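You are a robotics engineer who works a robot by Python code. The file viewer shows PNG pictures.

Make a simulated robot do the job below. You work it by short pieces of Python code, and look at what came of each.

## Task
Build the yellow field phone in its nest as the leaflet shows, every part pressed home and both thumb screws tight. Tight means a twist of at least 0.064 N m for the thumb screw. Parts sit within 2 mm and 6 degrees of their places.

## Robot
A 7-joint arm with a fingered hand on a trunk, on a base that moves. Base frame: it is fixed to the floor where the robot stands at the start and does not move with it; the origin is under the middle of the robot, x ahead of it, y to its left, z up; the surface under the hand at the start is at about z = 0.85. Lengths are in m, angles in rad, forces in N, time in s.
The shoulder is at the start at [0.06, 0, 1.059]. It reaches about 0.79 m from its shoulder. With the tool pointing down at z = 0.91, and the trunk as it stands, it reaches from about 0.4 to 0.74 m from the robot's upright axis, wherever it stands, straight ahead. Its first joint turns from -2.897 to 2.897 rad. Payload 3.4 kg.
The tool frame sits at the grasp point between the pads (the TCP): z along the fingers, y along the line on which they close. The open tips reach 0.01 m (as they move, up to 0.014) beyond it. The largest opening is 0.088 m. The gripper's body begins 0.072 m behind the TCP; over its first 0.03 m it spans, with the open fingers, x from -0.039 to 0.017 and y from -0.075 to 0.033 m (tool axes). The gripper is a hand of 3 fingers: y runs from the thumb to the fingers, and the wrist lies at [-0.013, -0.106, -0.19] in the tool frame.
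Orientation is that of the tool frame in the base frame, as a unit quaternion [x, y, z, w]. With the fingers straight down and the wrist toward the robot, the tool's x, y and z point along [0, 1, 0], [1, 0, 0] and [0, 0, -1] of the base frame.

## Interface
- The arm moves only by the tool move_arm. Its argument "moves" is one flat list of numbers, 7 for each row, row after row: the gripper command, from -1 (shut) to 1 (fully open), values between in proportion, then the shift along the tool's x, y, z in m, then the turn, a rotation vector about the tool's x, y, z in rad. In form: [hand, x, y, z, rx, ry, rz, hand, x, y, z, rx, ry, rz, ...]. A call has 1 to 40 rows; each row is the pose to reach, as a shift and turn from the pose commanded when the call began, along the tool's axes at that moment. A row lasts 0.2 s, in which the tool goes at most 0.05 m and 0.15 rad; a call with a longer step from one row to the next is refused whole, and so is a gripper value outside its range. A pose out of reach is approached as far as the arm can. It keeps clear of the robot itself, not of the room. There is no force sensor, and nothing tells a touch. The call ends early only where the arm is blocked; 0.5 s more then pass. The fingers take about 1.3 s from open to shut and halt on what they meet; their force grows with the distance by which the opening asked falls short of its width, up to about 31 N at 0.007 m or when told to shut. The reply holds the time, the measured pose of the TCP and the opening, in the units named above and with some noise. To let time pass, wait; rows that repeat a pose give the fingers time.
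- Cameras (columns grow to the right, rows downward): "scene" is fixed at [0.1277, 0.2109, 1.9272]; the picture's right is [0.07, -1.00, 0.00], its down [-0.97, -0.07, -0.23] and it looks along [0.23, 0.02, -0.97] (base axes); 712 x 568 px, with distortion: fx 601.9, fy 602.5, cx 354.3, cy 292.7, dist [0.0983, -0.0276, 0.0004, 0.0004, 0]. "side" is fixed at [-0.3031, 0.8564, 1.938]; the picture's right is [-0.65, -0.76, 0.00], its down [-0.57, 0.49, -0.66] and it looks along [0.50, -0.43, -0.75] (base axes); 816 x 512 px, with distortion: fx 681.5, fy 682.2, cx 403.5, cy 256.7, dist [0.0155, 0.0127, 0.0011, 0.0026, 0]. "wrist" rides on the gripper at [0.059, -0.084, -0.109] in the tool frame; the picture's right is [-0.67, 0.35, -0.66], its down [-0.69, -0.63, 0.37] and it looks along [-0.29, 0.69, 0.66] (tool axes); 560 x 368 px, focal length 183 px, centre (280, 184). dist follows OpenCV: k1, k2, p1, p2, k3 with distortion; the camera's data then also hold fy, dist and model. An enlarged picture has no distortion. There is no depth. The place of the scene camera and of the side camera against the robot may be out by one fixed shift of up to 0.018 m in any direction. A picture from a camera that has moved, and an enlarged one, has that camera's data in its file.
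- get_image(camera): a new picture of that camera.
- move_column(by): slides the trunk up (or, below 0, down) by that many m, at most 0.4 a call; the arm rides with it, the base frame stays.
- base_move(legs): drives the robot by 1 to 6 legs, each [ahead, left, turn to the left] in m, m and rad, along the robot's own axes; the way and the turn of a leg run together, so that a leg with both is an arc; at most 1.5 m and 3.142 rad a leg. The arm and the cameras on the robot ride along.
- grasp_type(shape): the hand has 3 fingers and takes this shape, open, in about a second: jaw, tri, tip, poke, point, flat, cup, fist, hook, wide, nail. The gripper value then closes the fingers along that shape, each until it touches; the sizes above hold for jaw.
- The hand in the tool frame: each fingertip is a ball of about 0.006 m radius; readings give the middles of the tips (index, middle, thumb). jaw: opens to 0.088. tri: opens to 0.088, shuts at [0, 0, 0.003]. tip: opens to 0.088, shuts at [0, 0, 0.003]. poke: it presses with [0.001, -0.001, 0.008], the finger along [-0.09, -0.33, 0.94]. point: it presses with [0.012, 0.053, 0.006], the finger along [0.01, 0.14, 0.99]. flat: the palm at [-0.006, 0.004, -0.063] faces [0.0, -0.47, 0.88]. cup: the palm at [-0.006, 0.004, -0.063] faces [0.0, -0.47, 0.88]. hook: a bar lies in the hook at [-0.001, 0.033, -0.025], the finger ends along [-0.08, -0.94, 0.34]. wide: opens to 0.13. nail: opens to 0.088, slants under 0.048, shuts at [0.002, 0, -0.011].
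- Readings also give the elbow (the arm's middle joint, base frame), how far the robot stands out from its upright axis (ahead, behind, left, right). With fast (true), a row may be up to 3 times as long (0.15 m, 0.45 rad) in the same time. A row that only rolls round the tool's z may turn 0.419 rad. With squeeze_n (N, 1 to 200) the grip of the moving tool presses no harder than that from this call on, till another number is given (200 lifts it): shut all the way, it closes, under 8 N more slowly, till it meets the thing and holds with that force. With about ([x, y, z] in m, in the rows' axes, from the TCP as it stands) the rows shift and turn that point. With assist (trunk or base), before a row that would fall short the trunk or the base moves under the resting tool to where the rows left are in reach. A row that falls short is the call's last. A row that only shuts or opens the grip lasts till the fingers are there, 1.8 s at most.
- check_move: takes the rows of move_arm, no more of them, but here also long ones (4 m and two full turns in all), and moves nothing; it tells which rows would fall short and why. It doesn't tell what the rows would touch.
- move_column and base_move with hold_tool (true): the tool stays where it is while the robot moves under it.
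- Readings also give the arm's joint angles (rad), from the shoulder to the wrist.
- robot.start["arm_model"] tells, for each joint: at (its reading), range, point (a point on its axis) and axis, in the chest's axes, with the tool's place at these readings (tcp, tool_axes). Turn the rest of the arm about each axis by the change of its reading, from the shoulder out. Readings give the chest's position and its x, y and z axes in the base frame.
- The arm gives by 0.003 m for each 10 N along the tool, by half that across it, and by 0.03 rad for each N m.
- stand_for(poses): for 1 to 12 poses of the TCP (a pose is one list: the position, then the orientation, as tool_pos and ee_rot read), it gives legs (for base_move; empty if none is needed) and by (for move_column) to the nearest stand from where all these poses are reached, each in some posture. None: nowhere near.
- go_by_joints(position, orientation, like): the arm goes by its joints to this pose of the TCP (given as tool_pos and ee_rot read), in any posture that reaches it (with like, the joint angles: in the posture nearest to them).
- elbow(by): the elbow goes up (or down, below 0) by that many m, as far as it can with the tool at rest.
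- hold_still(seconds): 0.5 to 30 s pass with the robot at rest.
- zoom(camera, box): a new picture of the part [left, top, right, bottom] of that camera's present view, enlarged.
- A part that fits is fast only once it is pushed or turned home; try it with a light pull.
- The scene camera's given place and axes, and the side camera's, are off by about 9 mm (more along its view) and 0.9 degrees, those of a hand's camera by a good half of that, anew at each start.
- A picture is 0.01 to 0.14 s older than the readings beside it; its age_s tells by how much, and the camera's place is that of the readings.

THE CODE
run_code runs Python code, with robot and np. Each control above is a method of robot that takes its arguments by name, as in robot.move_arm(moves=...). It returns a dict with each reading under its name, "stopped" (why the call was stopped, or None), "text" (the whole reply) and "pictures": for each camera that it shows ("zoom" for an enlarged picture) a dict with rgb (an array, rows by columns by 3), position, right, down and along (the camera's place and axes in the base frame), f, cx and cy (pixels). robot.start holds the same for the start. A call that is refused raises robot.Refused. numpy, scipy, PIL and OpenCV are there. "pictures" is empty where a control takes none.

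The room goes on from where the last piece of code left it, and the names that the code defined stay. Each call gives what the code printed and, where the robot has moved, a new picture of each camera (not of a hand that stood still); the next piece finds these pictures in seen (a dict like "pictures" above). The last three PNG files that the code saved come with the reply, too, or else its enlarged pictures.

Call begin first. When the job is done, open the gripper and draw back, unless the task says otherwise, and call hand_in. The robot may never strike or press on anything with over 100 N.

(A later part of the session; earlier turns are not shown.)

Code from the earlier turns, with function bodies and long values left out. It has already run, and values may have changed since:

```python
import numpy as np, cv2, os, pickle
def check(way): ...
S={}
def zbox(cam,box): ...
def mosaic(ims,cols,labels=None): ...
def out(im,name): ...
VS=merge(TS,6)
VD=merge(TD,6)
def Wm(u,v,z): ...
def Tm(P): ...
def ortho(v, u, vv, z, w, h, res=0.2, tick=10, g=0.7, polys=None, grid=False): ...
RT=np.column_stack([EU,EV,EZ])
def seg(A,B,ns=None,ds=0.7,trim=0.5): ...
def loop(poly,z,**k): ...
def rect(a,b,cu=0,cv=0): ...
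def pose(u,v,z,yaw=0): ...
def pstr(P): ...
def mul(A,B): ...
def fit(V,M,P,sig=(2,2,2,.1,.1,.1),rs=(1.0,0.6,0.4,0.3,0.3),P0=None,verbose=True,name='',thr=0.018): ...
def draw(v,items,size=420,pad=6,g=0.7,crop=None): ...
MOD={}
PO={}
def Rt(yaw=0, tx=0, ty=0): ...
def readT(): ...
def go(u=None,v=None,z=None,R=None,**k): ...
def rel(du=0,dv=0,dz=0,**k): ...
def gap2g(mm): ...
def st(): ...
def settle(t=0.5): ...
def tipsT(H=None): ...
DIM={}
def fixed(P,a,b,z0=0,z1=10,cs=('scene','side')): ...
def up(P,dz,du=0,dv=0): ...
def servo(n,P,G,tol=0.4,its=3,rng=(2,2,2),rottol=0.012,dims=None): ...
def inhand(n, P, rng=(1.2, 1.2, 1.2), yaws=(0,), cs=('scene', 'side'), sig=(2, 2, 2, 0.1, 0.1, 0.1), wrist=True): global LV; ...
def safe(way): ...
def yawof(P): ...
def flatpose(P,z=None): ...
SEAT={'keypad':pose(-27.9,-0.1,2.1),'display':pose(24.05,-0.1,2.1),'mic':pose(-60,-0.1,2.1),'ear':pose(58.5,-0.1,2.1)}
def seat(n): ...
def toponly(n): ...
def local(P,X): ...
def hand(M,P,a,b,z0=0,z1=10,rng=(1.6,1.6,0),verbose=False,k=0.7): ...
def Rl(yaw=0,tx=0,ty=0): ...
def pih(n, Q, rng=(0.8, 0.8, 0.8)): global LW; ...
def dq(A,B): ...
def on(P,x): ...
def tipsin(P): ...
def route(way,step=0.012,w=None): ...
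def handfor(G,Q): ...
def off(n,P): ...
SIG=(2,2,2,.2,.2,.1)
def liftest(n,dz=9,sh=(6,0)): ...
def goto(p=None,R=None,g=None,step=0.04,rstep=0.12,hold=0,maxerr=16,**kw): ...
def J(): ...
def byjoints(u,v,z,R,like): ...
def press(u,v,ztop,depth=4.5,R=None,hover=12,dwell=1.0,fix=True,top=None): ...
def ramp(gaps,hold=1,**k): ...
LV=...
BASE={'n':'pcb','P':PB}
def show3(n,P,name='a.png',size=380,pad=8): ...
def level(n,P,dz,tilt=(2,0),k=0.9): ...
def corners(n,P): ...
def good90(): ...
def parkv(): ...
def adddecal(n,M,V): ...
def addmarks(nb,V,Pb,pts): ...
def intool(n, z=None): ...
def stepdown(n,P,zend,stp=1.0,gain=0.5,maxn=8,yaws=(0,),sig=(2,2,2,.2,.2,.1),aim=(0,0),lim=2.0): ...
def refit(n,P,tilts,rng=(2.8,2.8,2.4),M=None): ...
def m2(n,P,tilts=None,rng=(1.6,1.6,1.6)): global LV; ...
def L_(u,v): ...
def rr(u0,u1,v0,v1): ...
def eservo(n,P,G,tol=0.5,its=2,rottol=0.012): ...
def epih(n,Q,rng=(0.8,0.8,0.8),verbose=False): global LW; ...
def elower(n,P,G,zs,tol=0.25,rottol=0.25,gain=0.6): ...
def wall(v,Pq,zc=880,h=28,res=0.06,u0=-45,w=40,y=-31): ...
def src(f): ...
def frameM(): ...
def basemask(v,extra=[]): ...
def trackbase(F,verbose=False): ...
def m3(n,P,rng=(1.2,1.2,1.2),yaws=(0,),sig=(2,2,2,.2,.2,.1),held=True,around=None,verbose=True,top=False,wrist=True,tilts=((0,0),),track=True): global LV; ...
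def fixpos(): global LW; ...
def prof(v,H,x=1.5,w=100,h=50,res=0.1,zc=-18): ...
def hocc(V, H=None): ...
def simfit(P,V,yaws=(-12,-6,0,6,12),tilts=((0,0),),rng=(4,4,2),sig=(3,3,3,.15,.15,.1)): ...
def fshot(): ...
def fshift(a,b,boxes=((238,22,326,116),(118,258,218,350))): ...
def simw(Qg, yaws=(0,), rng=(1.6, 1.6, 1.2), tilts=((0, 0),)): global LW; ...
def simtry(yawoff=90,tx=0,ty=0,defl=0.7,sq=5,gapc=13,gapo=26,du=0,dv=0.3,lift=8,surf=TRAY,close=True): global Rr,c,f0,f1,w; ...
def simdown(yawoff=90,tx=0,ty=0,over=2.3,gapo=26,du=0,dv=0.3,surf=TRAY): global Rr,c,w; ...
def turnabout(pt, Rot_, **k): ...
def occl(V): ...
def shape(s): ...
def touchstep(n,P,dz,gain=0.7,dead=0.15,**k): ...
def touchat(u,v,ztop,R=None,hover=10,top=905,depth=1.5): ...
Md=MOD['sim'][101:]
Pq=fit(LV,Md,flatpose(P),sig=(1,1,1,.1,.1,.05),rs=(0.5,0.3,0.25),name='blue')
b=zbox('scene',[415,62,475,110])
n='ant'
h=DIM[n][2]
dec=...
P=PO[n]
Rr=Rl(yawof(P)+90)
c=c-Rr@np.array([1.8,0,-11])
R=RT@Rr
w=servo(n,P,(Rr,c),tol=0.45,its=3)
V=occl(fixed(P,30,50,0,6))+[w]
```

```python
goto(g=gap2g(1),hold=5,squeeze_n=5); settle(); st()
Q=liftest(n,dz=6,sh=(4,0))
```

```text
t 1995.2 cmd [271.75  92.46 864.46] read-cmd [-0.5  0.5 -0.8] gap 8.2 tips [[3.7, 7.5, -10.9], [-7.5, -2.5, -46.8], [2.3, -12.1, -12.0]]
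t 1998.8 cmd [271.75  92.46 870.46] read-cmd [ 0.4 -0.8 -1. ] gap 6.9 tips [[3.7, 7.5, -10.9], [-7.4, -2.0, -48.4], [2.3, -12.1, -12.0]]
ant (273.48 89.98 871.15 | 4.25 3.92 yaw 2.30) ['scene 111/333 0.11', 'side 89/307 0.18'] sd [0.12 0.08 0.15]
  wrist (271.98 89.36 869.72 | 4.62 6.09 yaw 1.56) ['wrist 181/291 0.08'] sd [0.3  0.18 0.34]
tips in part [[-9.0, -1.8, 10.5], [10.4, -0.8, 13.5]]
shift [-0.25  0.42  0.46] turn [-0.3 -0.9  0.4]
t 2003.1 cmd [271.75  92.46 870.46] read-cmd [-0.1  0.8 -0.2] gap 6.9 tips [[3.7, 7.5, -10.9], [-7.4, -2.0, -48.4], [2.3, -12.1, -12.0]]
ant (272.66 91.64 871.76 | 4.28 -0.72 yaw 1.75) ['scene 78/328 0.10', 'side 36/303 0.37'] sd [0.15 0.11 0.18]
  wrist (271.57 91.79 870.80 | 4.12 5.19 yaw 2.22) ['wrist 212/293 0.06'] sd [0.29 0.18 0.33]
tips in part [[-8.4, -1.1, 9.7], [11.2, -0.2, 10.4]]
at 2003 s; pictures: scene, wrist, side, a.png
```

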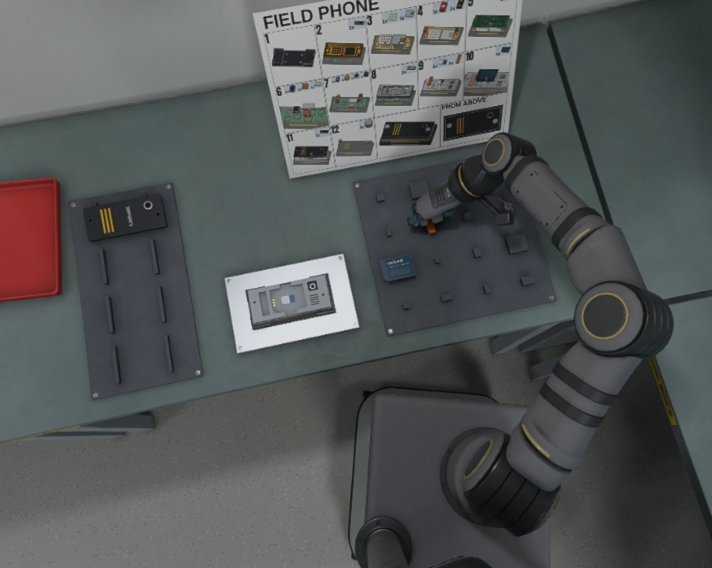

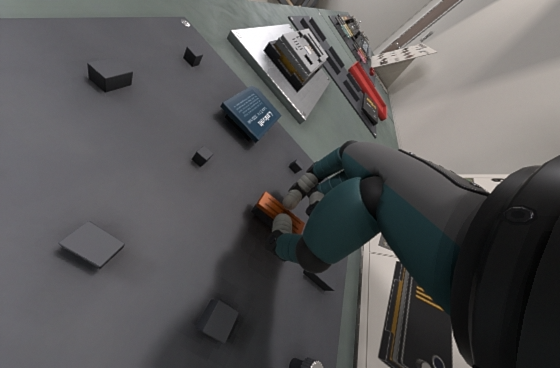

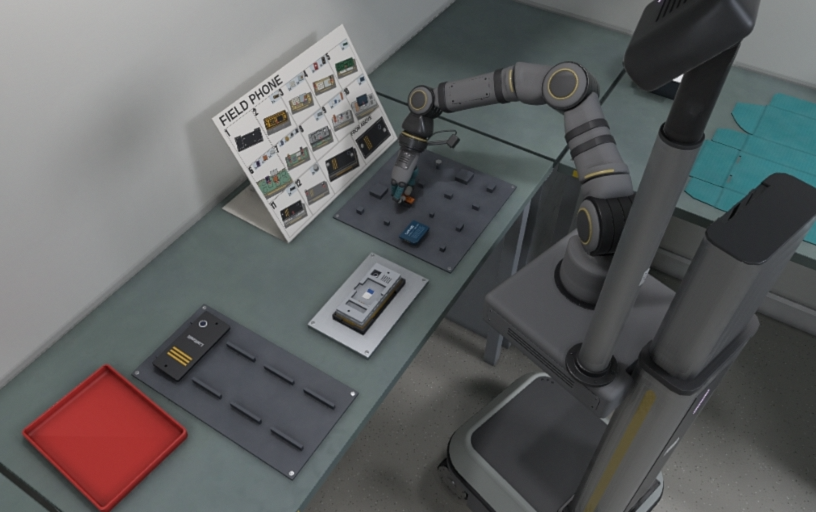

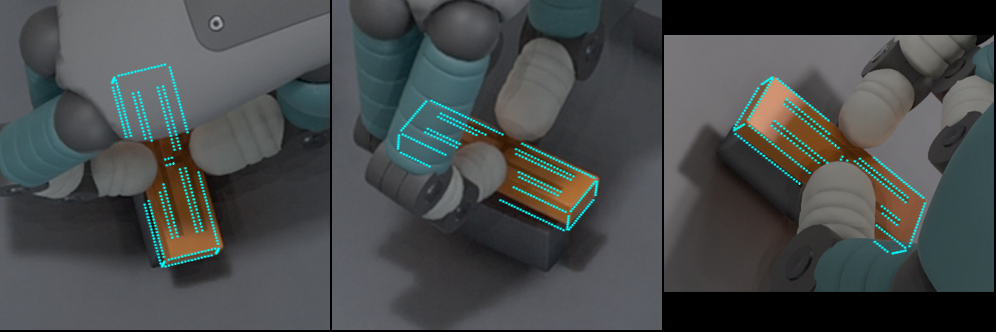

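```python
settle(3); Q1=pih(n,Q); print(dq(Q,Q1)); Q=Q1; R=S['cR']
G=up(seat(n),10); p2,R2=handfor(G,Q); print(p2)
route([((268,92,874),R),((150,92,874),R),((-40,75,876),R2),((-42,66,p2[2]+1),R2),((p2[0],p2[1],p2[2]+1),R2)],step=0.010,w=5); st(); J()
Q1=pih(n,Q); print(dq(Q,Q1)); Q=Q1
P=m3(n,up(mul(readT(),Q),1,1,0),rng=(2,2,2),tilts=((0,0),(0,-3),(0,3))); show3(n,P,pad=10,size=480)
```

```text
shift [-0.18  0.3   0.34] turn [-0.2 -0.4  0.3]
[-44.4285   1.0827 897.8797]
t 2017.7 cmd [-44.43   1.08 898.88] read-cmd [-1.8 -0.1 -0.4] gap 7.2 tips [[3.7, 7.5, -10.9], [-7.4, -2.0, -48.4], [2.3, -12.1, -12.0]]
joints [-0.169, 0.763, 0.855, 1.625, -0.073, 0.74, -0.958]
shift [-0.67  0.42  0.82] turn [ 0.7 -5.2 -0. ]
ant off seat (0.21 -0.05 12.62 | 2.41 -2.74 yaw 2.15) abs (-44.53 0.47 899.42 | 2.38 -2.77 yaw 2.23) ['scene 117/328 0.11', 'side 138/320 0.14', 'wrist 169/284 0.09'] sd [0.05 0.05 0.04]
at 2018 s; pictures: scene, wrist, side, a.png
```

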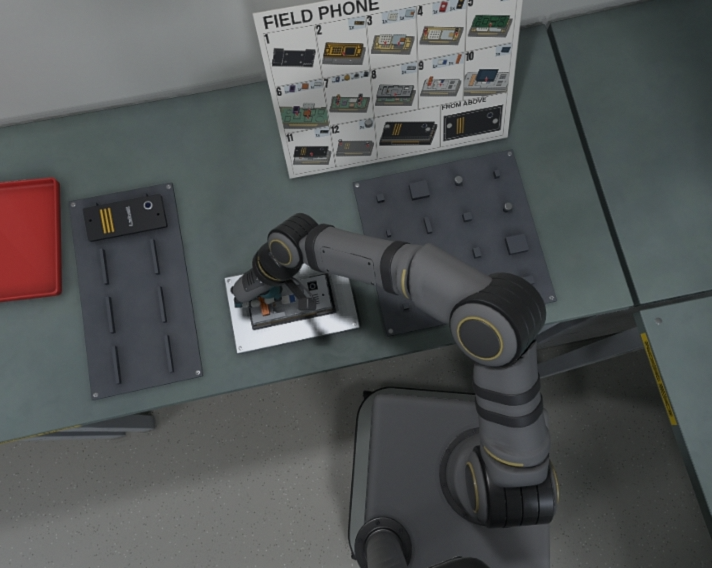

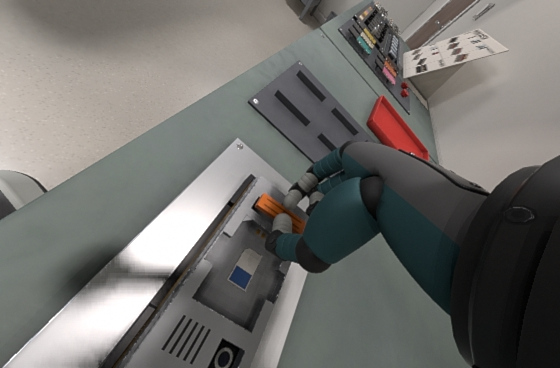

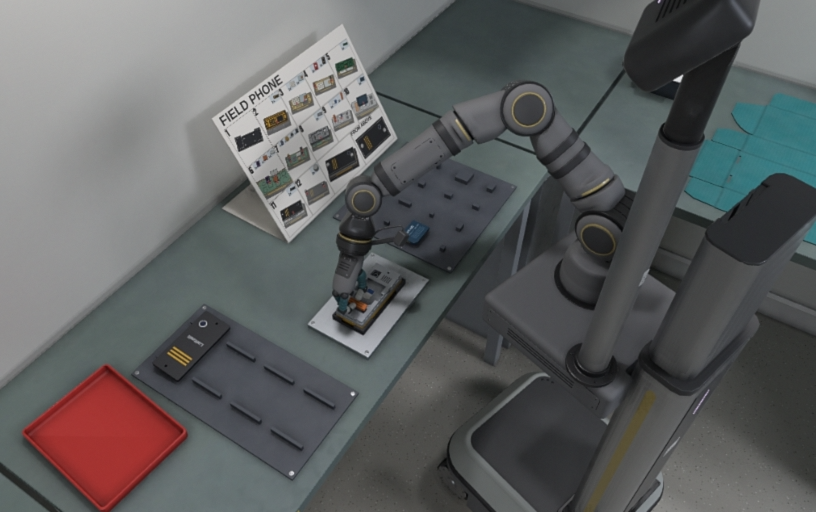

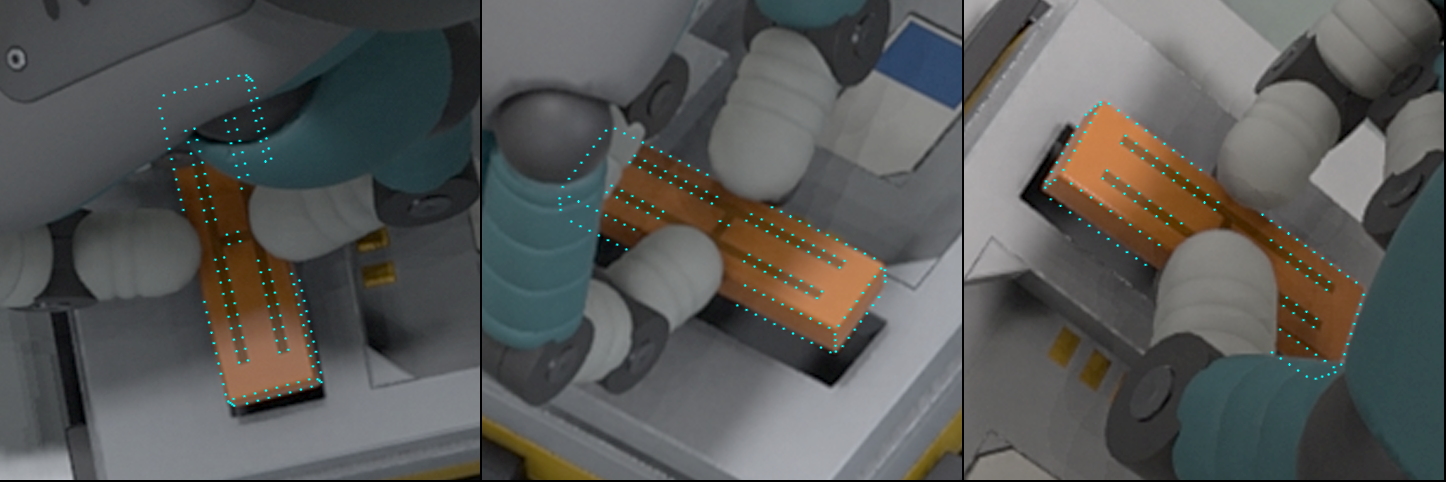

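```python
P=level(n,P,8.3,tilt=(1.5,0.5),k=0.95)
P=stepdown(n,P,6.6,stp=0.9); corners(n,P); show3(n,P,pad=8,size=480)
```

```text
ant off seat (0.33 0.63 7.93 | 3.27 -0.11 yaw 0.14) abs (-44.41 1.14 894.73 | 3.29 -0.14 yaw 0.25) ['scene 120/287 0.10', 'side 149/320 0.12', 'wrist 173/284 0.09'] sd [0.05 0.04 0.04]
ant off seat (0.15 -0.55 7.30 | 3.53 -0.49 yaw 0.09) abs (-44.60 -0.03 894.10 | 3.53 -0.48 yaw 0.18) ['scene 123/287 0.10', 'side 145/318 0.13', 'wrist 181/292 0.09'] sd [0.05 0.04 0.04]
   read-cmd z -0.1 gap 7.2
ant off seat (0.43 0.94 6.08 | 3.33 0.10 yaw -0.02) abs (-44.32 1.46 892.88 | 3.33 0.11 yaw 0.08) ['scene 107/287 0.11', 'side 143/320 0.13', 'wrist 188/294 0.10'] sd [0.05 0.05 0.04]
   read-cmd z -1.0 gap 7.2
[[-5.59, -20.0, 4.87], [6.43, -20.01, 4.85], [6.45, 21.88, 7.28], [-5.57, 21.88, 7.3]]
at 2022 s; pictures: scene, wrist, side, a.png
```

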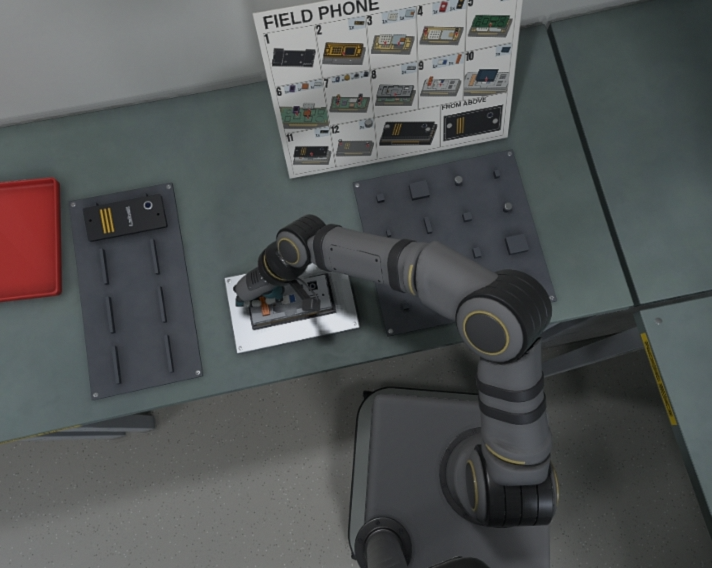

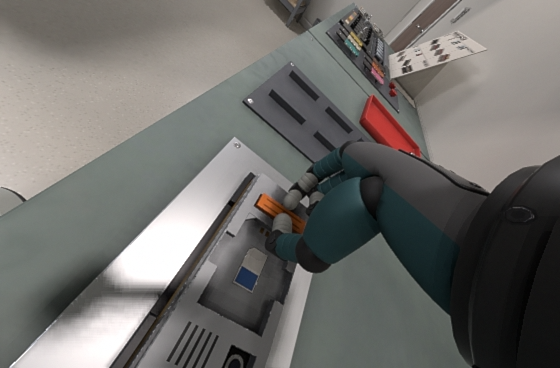

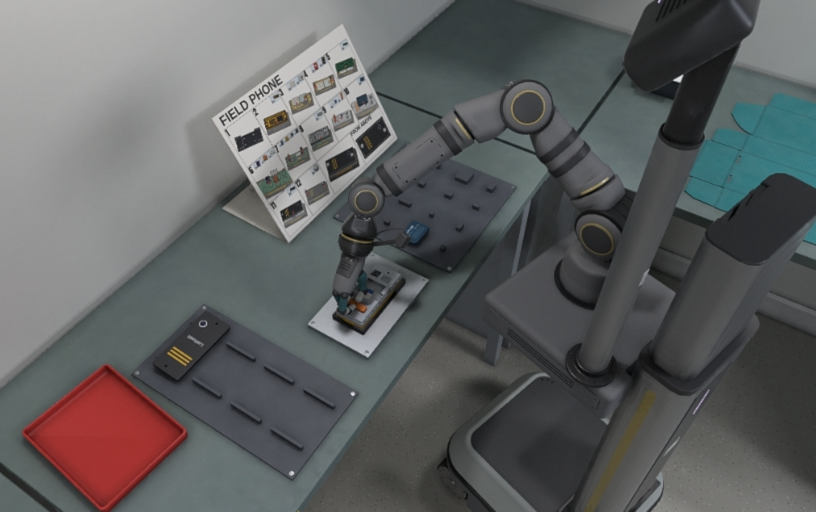

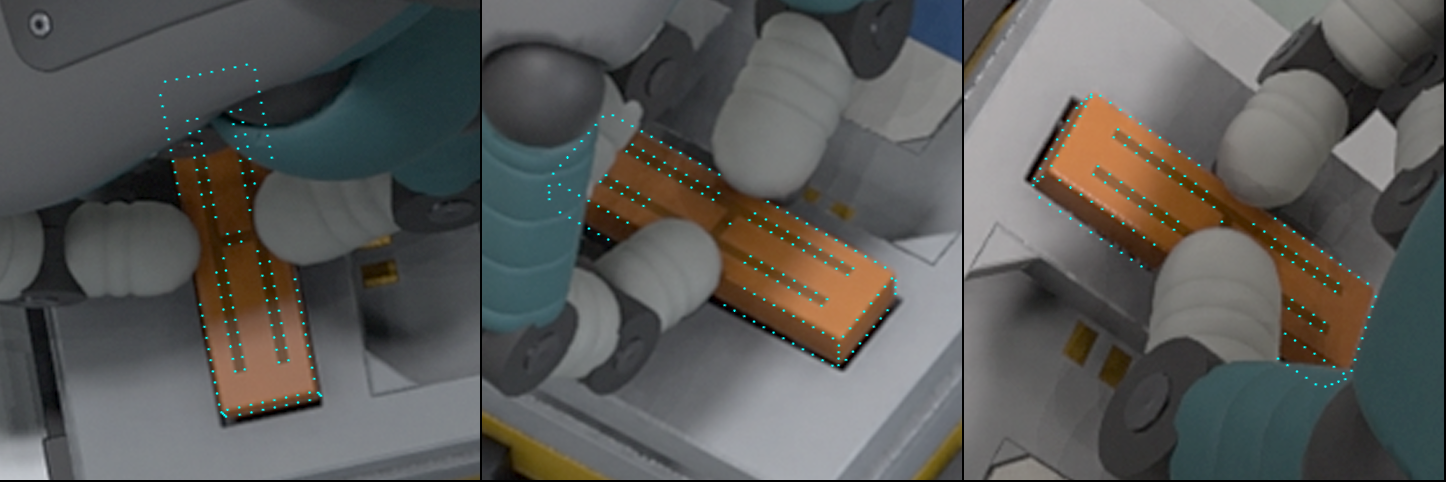

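```python
P=touchstep(n,P,-0.5,gain=0.9); corners(n,P)
for dz in (-1.0,-1.0,-1.0,-0.9):
    P=touchstep(n,P,dz,gain=0.6); corners(n,P)
    if Tm(S['p'])[2]-Tm(S['cp'])[2]>1.6: break
show3(n,P,pad=8,size=480)
```

```text
ant off seat (0.27 -0.12 5.38 | 3.38 -0.12 yaw -0.06) abs (-44.51 0.33 892.18 | 3.39 -0.12 yaw 0.05) ['scene 116/288 0.13', 'side 160/319 0.12', 'wrist 184/297 0.10'] sd [0.05 0.04 0.04]
   read-cmd [-0.   0.8 -1.5] gap 7.2
[[-5.77, -21.06, 4.13], [6.26, -21.07, 4.15], [6.3, 20.81, 6.63], [-5.73, 20.83, 6.6]]
ant off seat (0.23 -0.08 4.71 | 3.05 -0.63 yaw -0.05) abs (-44.59 -0.13 891.52 | 3.08 -0.61 yaw 0.30) ['scene 118/282 0.11', 'side 143/323 0.13', 'wrist 183/286 0.08'] sd [0.05 0.04 0.04]
   read-cmd [-1.6 -0.  -0.8] gap 7.2
[[-5.79, -21.02, 3.53], [6.23, -21.03, 3.66], [6.24, 20.87, 5.9], [-5.78, 20.88, 5.77]]
ant off seat (0.27 -0.07 4.24 | 1.88 -0.93 yaw 0.05) abs (-44.53 -0.14 891.04 | 1.87 -0.93 yaw 0.40) ['scene 130/288 0.11', 'side 144/317 0.13', 'wrist 188/291 0.08'] sd [0.05 0.04 0.04]
   read-cmd [-0.1  0.6  0.1] gap 7.2
[[-5.71, -21.04, 3.45], [6.31, -21.03, 3.65], [6.25, 20.91, 5.02], [-5.78, 20.9, 4.83]]
ant off seat (-0.15 0.09 2.90 | 1.49 -2.34 yaw -0.17) abs (-45.14 -0.03 889.70 | 1.49 -2.36 yaw -0.08) ['scene 130/332 0.12', 'side 139/322 0.11', 'wrist 160/280 0.09'] sd [0.05 0.04 0.04]
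   read-cmd [-0.7  0.5  0.9] gap 7.2
[[-6.2, -20.86, 2.11], [5.81, -20.9, 2.6], [5.9, 21.04, 3.68], [-6.12, 21.08, 3.19]]
ant off seat (-0.16 0.15 2.68 | 1.86 -2.45 yaw -0.19) abs (-45.17 0.03 889.48 | 1.87 -2.46 yaw -0.09) ['scene 141/333 0.11', 'side 137/322 0.11', 'wrist 169/282 0.09'] sd [0.05 0.04 0.04]
   read-cmd [-0.7  0.6  1.6] gap 7.2
[[-6.21, -20.8, 1.74], [5.81, -20.84, 2.26], [5.89, 21.1, 3.62], [-6.12, 21.14, 3.1]]
at 2027 s; pictures: scene, wrist, side, a.png
```

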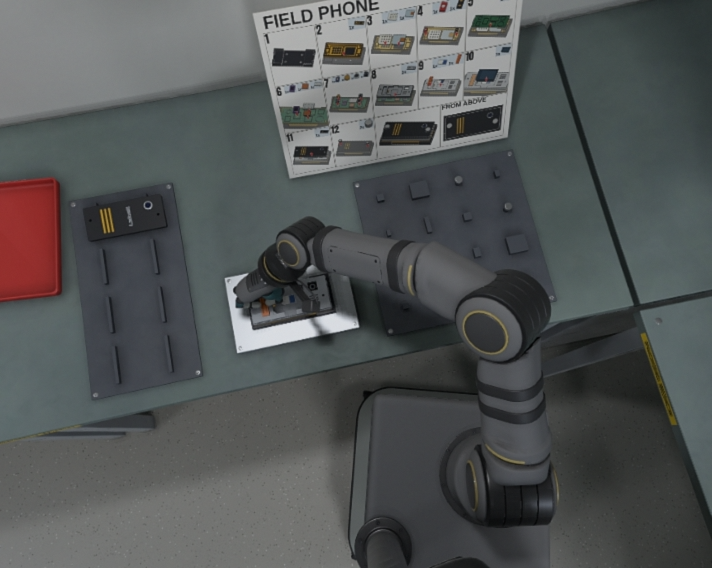

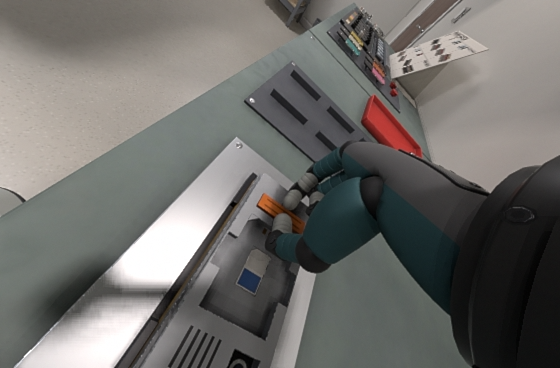

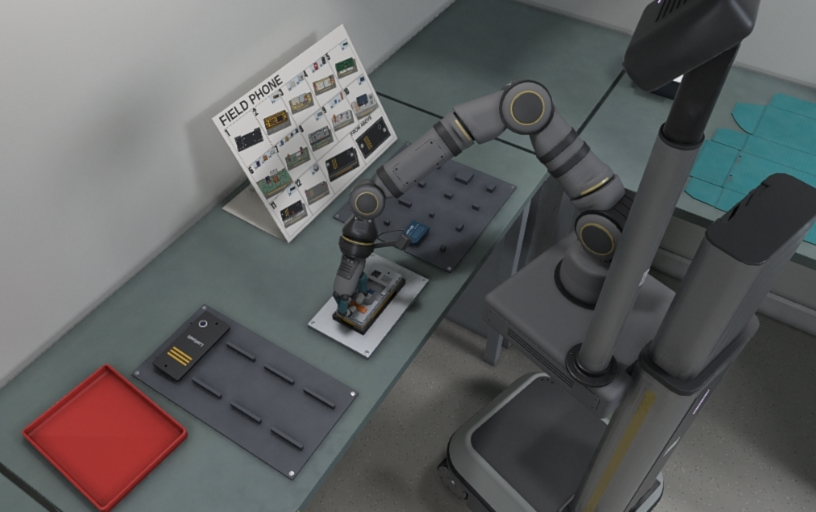

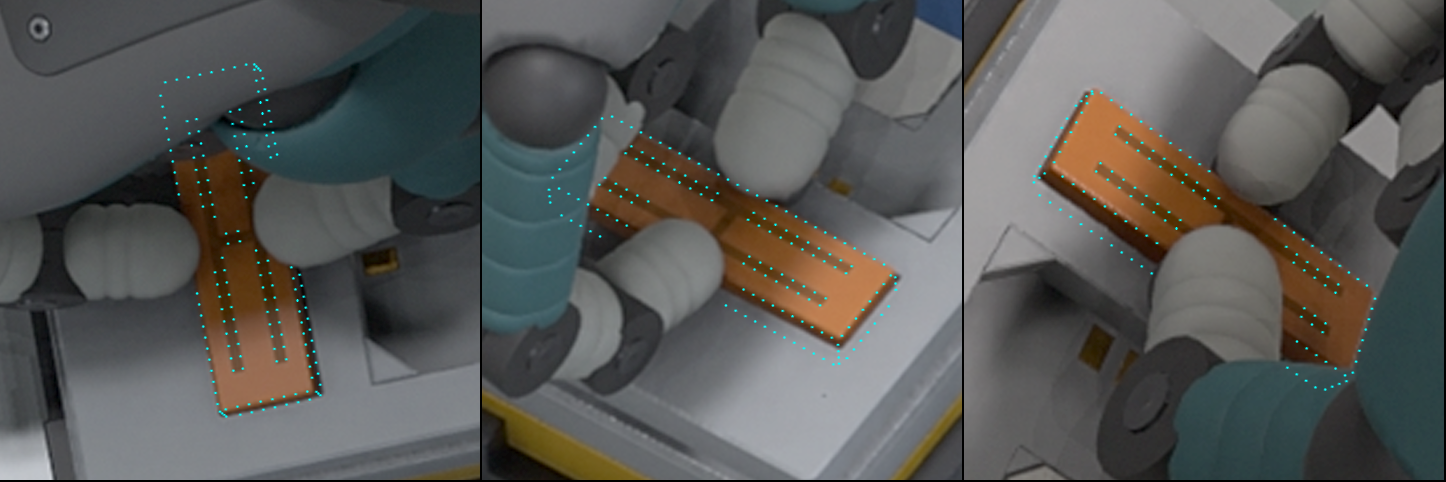

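```python
ramp([11.5,15],hold=3); st(); rel(dz=3,step=0.001); rel(dz=20,step=0.005); go(-10,45,945,Rt(90),step=0.02)
goto(g=gap2g(60),hold=3,squeeze_n=30); shape('poke'); settle(1); st()
P=m3(n,up(seat(n),0.3),rng=(0.8,0.8,2.4),top=True,held=False); corners(n,P)
BASE['placed']=['sim','ant']
for dv in (0,-13,13):
    c=on(seat(n),(1.5,dv,DIM[n][2])); press(c[0],c[1],c[2],depth=5.0,top=908)
parkv(); P=m3(n,seat(n),rng=(0.8,0.8,1.6),top=True,held=False); corners(n,P)
out(mosaic([draw(v,[(toponly(n)[::8],P)],size=500,pad=8) for v in LV],3),'a.png')
```

```text
t 2029.7 cmd [-45.64   0.24 888.34] read-cmd [-1.3  0.1 -0.2] gap 15.3 tips [[2.7, 11.5, -10.8], [-7.4, -2.0, -48.4], [2.1, -15.0, -12.3]]
t 2037.8 cmd [-10.  45. 945.] read-cmd [-2.   0.2 -0.9] gap 0.2 tips [[2.3, -0.6, 2.7], [-8.2, -3.0, -39.8], [4.8, -2.3, -35.2]]
ant off seat (-0.08 0.57 -0.57 | 0.04 0.35 yaw 0.06) abs (-45.13 0.46 886.23 | 0.04 0.35 yaw 0.12) ['scene 135/306 0.16', 'side 201/306 0.10', 'wrist 251/306 0.07'] sd [0.04 0.05 0.03]
[[-6.07, -20.42, -0.55], [5.95, -20.41, -0.62], [5.91, 21.55, -0.59], [-6.12, 21.54, -0.52]]
  corr [1.  0.9 0.1]
  press give 6.2 ball [-44.6   1.3 899.4] tip [-44.6   0.7 900.3]
  corr [ 1.3  0.3 -0.2]
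  press give 3.4 ball [-44.  -14.  897.2] tip [-41.8 -14.3 897. ]
  corr [0.5 0.4 0.1]
  press give 5.6 ball [-44.3  14.  898.8] tip [-44.3  13.6 899.1]
ant off seat (0.07 0.48 -0.48 | 0.15 -0.35 yaw -0.03) abs (-44.94 0.83 886.32 | 0.15 -0.30 yaw 0.13) ['scene 139/306 0.17', 'side 180/306 0.13', 'wrist 254/306 0.08'] sd [0.04 0.05 0.02]
[[-5.96, -20.5, -0.57], [6.07, -20.5, -0.49], [6.09, 21.45, -0.39], [-5.93, 21.46, -0.46]]
at 2066 s; pictures: scene, wrist, side, a.png
```

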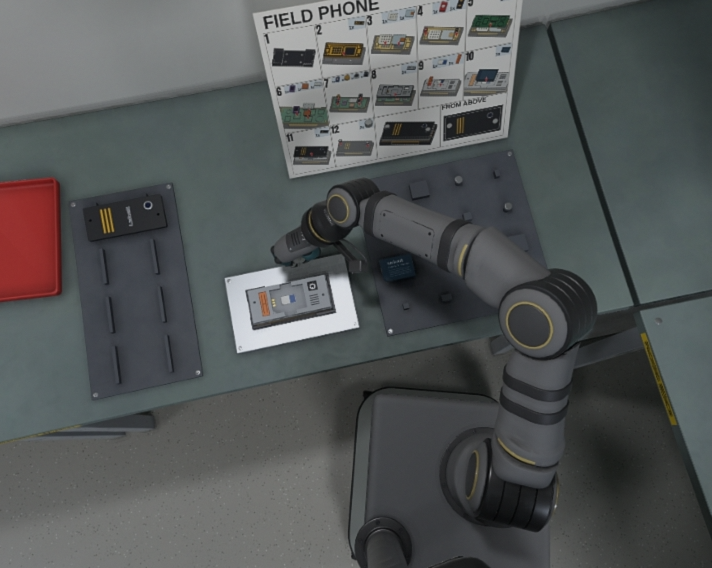

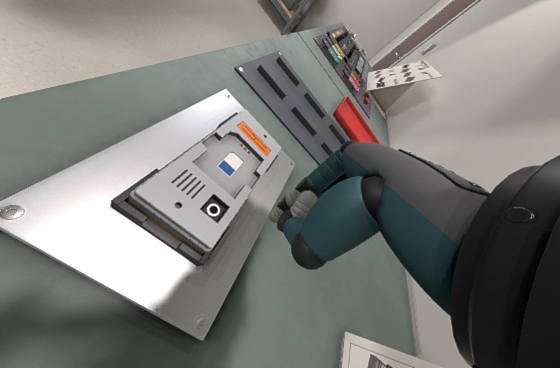

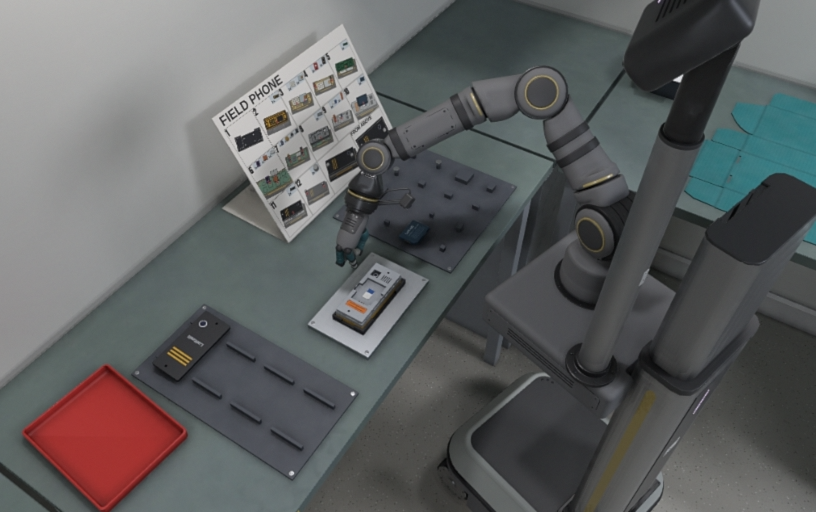

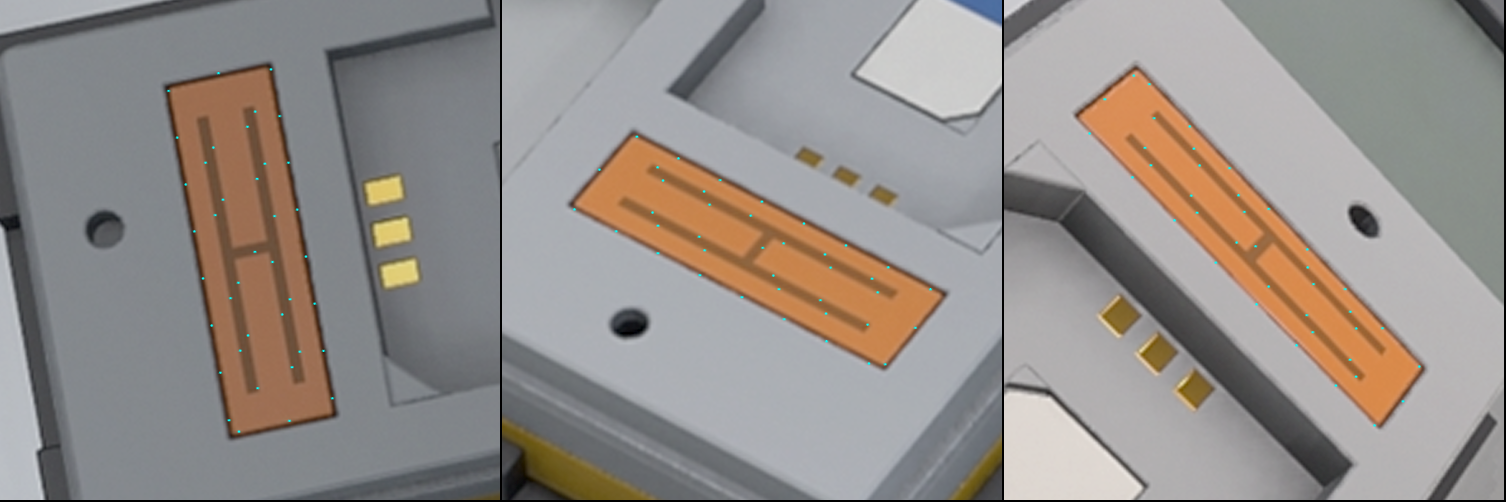

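```python
n='bat'; print(pstr(PO[n]),DIM[n])
go(z=960,step=0.02); goto(g=1,hold=1,squeeze_n=30); shape('jaw'); shape('nail'); goto(g=gap2g(45),hold=4); settle(); st()
V=occl(fixed(PO[n],64,48,0,6)); Pb=fit(V,MOD[n],PO[n],name='bat now')
out(np.hstack([ortho(v,198,20.5,871.85,70,54,0.11) for v in (VS,VD)]),'a.png')
route([((150,30,990),Rt(60)),((195,20,980),Rt(0))],step=0.03); J(); st()
print(check([(Wm(198,20,864),Rt(0)),(Wm(198,20,900),Rt(0)),(Wm(-3,0,900),Rt(0)),(Wm(-3,0,884),Rt(0))]))
```

```text
(198.03 20.51 866.20 | 0.00 0.00 yaw 0.07) [57.6849 41.528   5.6328]
t 2072.4 cmd [ 25.  55. 960.] read-cmd [-1.2 -0.  -0.4] gap 44.4 tips [[-0.4, 27.5, -11.7], [-7.5, -3.3, -39.5], [-0.3, -29.3, -11.1]]
bat now (198.43 20.63 866.52 | 0.61 -0.80 yaw -0.16) ['scene 239/371 0.10', 'side 252/427 0.10'] sd [0.05 0.04 0.09]
joints [2.073, 0.178, 2.58, 2.323, -0.59, 0.389, 0.677]
t 2078.7 cmd [195.  20. 980.] read-cmd [-0.4 -1.6 -0.2] gap 44.4 tips [[-0.4, 27.5, -11.7], [-7.7, -3.1, -38.7], [-0.3, -29.3, -11.1]]
every row is in reach
fingertips at the last pose, as now bent (base frame): [[0.386, 0.36, 0.895], [0.359, 0.344, 0.923], [0.332, 0.344, 0.895]]
at 2079 s; pictures: scene, wrist, side, a.png
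```

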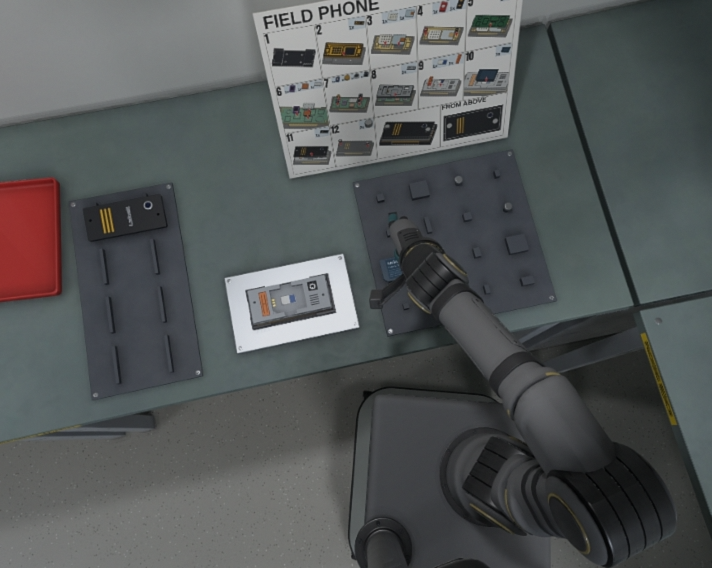

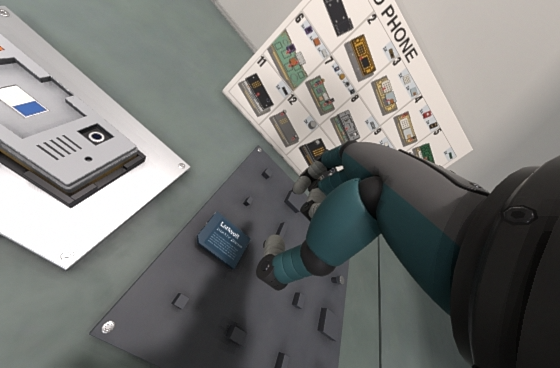

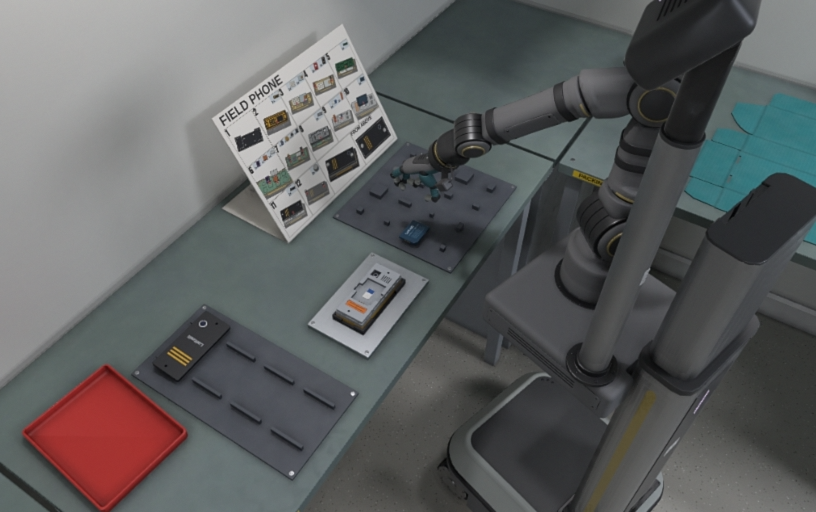

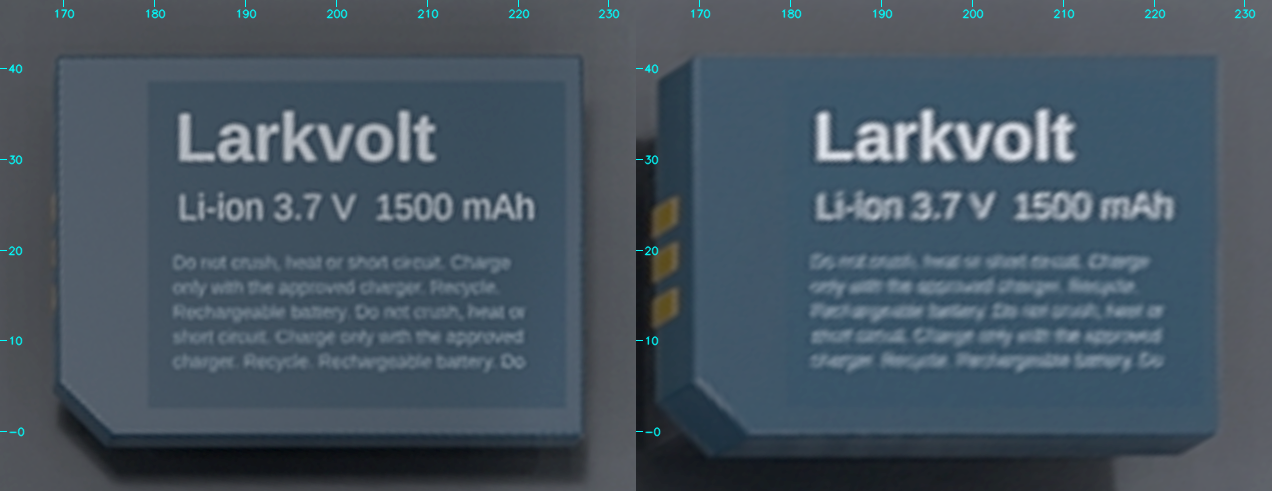

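```python
byjoints(195,20,980,Rt(0),(-0.7,0.15,0,2.3,-0.5,0.4,0.6))
adddecal(n,loop(rect(46.1,36.0,4.25,0.05),DIM[n][2]),[VS,VD])
P=PO[n]; Rr=Rl(yawof(P)); c=on(P,(0.3,0,0)); c[2]=869.6+6.6; c=c-Rr@np.array([0.6,-0.6,-11]); R=RT@Rr; print(c)
go(c[0],c[1],915,R,step=0.02); go(z=c[2]+12,step=0.012); settle()
w=servo(n,P,(Rr,c+[0,0,12]),tol=0.6,its=2); rel(dz=-11.5,step=0.004); settle()
w=servo(n,P,(Rr,c),tol=0.45,its=3); st(); J()
print('tips in part',[local(P,t).round(1).tolist() for t in tipsT(w.H)[::2]])
V=occl(fixed(P,64,50,0,6))+[w]; out(mosaic([draw(v,[(MOD[n][::3],P)],size=480,pad=12) for v in V],3),'a.png')
```

```text
joints [-0.37, -0.152, 0.093, 2.321, -0.276, 0.346, 0.408]
t 2083.2 cmd [195.  20. 980.] read-cmd [-0.1 -0.4  0.9] gap 44.4 tips [[-0.4, 27.5, -11.7], [-7.7, -3.1, -38.7], [-0.3, -29.3, -11.1]]
decal (198.06 20.61 865.98 | -0.01 0.01 yaw 0.03) ['scene 226/228 0.05', 'side 2/228 0.12'] sd [0.1  0.2  0.74]
[-18.7776 -17.9508   5.6328] [27.2675 18.0508  5.6328] [ 0.0315  0.0888 -0.2198]
[198.9245  21.1128 865.2   ]
servo 1 d=[0.2  0.39 0.56] rot(mrad)=[-1.5  1.6 -0.2]
servo 2 d=[ 0.29 -0.2   0.03] rot(mrad)=[-0.9 -0.7  1.4]
t 2091.7 cmd [198.7   21.28 865.39] read-cmd [-0.1 -0.   0. ] gap 44.4 tips [[-0.4, 27.5, -11.7], [-7.7, -3.1, -38.7], [-0.3, -29.3, -11.1]]
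joints [-0.297, 0.192, 0.157, 2.414, -2.265, 0.159, 2.386]
tips in part [[1.5, 27.9, 10.7], [1.5, -28.9, 10.2]]
at 2092 s; pictures: scene, wrist, side, a.png
```

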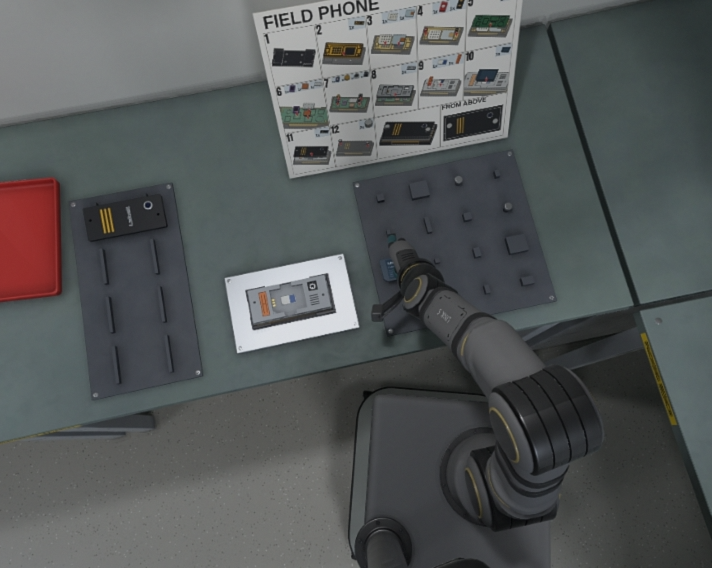

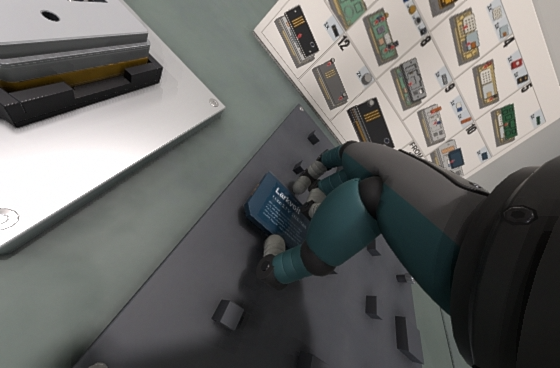

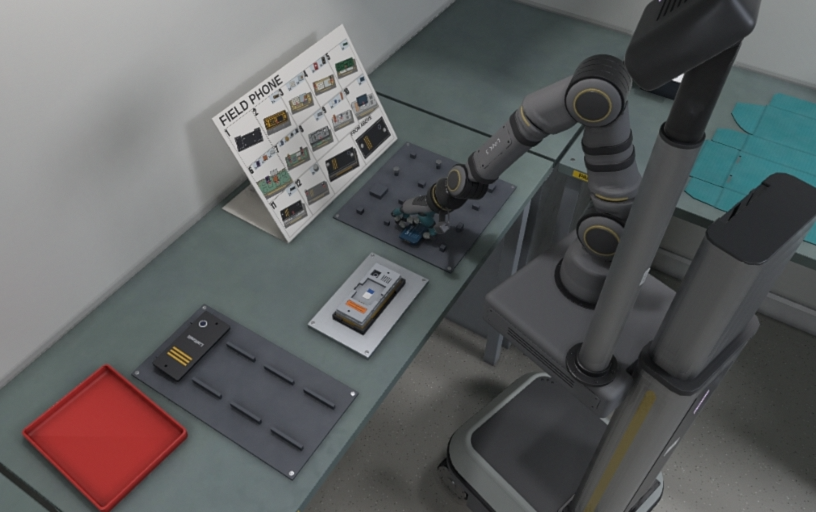

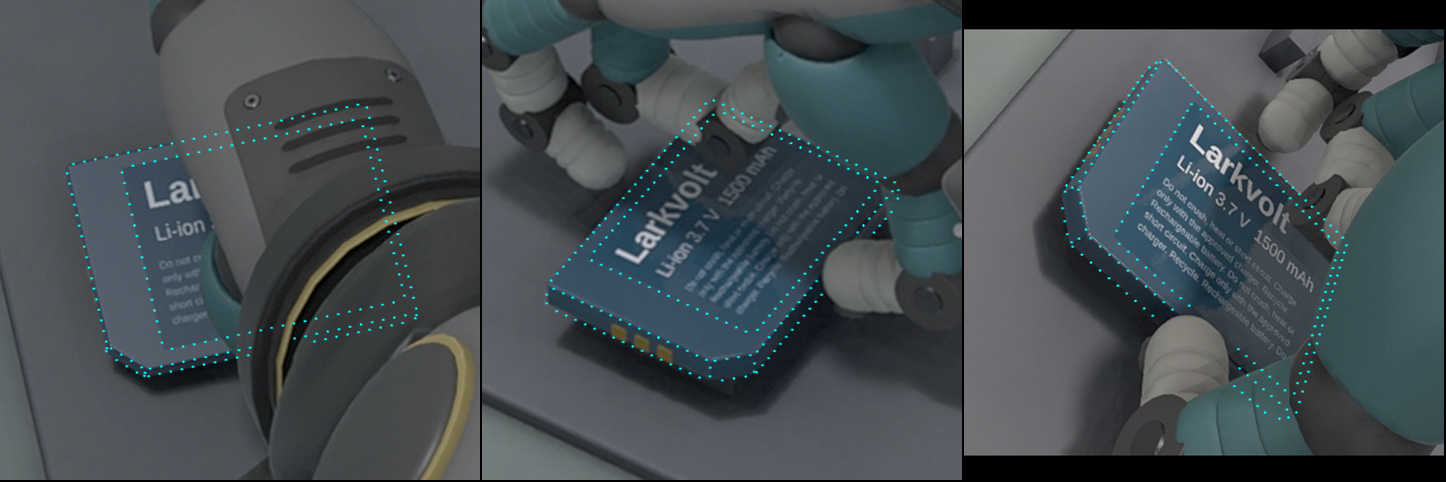

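```python
rel(-1.0,0,-0.5,step=0.001); settle(); w=hand(MOD[n],P,62,46,0,6); print('tips in part',[local(P,t).round(1).tolist() for t in tipsT(w.H)[::2]])
goto(g=gap2g(30),hold=5,squeeze_n=8); settle(); st()
Q=liftest(n,dz=5.5,sh=(4,0)); J()
```

```text
tips in part [[0.6, 27.4, 10.7], [0.5, -29.4, 10.2]]
t 2095.0 cmd [197.7   21.28 864.89] read-cmd [ 0.7 -1.3  0.3] gap 37.2 tips [[1.3, 24.0, -11.6], [-7.9, -1.9, -49.7], [0.6, -24.8, -10.9]]
t 2098.7 cmd [197.7   21.28 870.39] read-cmd [ 1.  -1.6  0.3] gap 36.1 tips [[1.1, 23.2, -10.7], [-7.9, -1.9, -49.7], [0.6, -24.8, -10.9]]
bat (197.99 20.09 869.76 | -0.89 -4.63 yaw -0.46) ['scene 143/516 0.11', 'side 151/558 0.17'] sd [0.06 0.06 0.12]
  wrist (197.55 20.18 871.08 | -0.91 -6.73 yaw -0.35) ['wrist 200/508 0.08'] sd [0.15 0.4  0.5 ]
tips in part [[0.4, 23.4, 11.5], [1.3, -24.6, 11.0]]
shift [-0.69 -0.37 -0.57] turn [-0.7 -1.1 -0.8]
t 2102.9 cmd [197.7   21.28 870.39] read-cmd [ 0.4 -0.8  0.3] gap 36.1 tips [[1.1, 23.2, -10.7], [-7.9, -1.9, -49.7], [0.3, -25.1, -10.2]]
bat (198.81 20.42 871.34 | -0.68 -9.41 yaw 0.98) ['scene 120/520 0.11', 'side 242/564 0.10'] sd [0.05 0.06 0.1 ]
  wrist (199.00 21.40 870.21 | -0.19 -8.93 yaw 0.66) ['wrist 181/512 0.10'] sd [0.15 0.41 0.52]
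tips in part [[0.2, 23.1, 10.5], [0.2, -25.2, 9.3]]
joints [-0.344, 0.169, 0.113, 2.412, -2.161, 0.14, 2.288]
at 2103 s; pictures: scene, wrist, side, a.png
```

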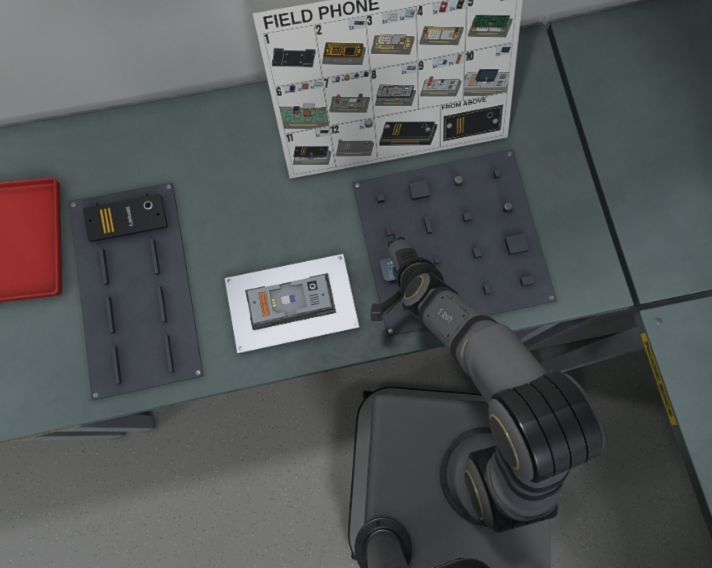

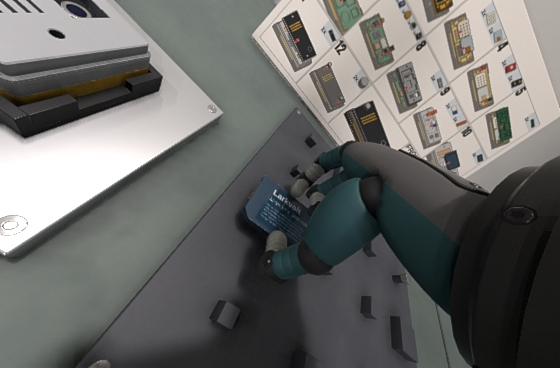

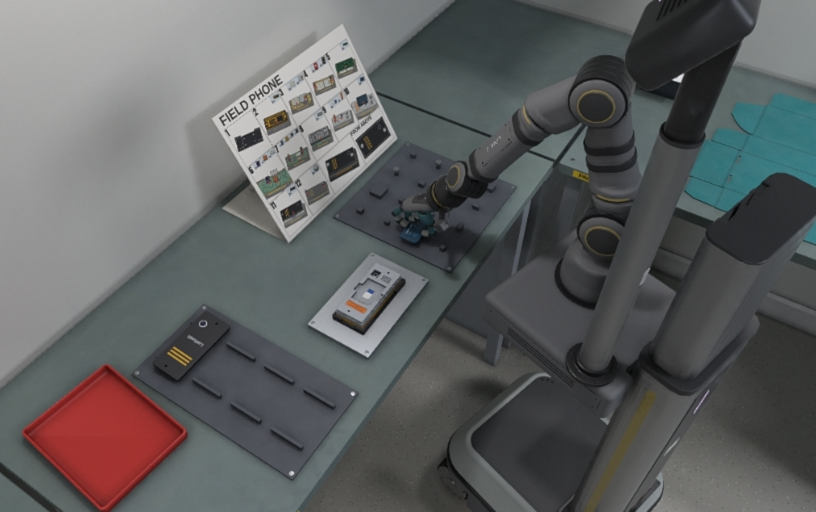

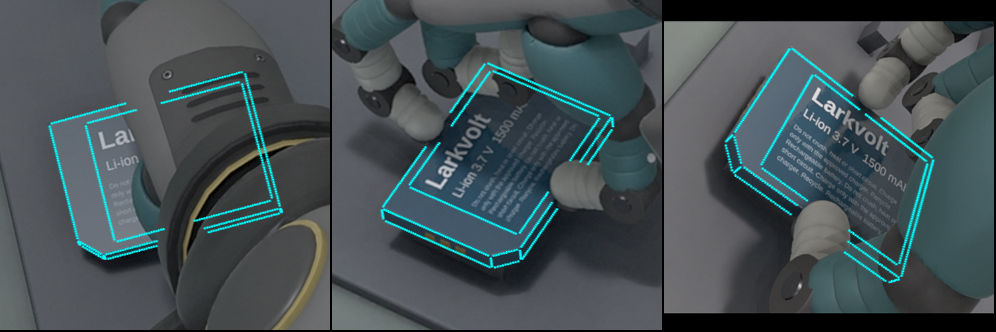

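```python
for k in range(3):
    settle(3); Q1=pih(n,Q); print(dq(Q,Q1)); Q=Q1
P=inhand(n,mul(readT(),Q),sig=SIG); tipsin(P); st()
out(mosaic([draw(v,[(MOD[n][::4],getattr(v,'Q',P))],size=500,pad=8) for v in LV],3),'a.png')
```

```text
shift [0.22 0.8  0.97] turn [ 0.8 -0.1  0. ]
shift [ 0.03 -0.08 -0.1 ] turn [ 0.1 -0.1  0. ]
shift [-0.01 -0.01 -0.03] turn [-0.  -0.1  0.1]
bat (198.46 20.43 871.50 | -0.79 -9.33 yaw 0.06) ['scene 119/519 0.10', 'side 207/564 0.13'] sd [0.05 0.07 0.1 ]
  wrist (198.74 21.60 870.02 | -0.17 -8.64 yaw -0.18) ['wrist 175/511 0.10'] sd [0.15 0.41 0.52]
tips in part [[0.1, 23.1, 10.3], [0.9, -25.2, 9.0]]
t 2111.9 cmd [197.7   21.28 870.39] read-cmd [ 0.4 -0.8  0.3] gap 36.1 tips [[1.1, 23.2, -10.7], [-7.9, -1.9, -49.7], [0.3, -25.1, -10.2]]
at 2112 s; pictures: scene, wrist, side, a.png
```

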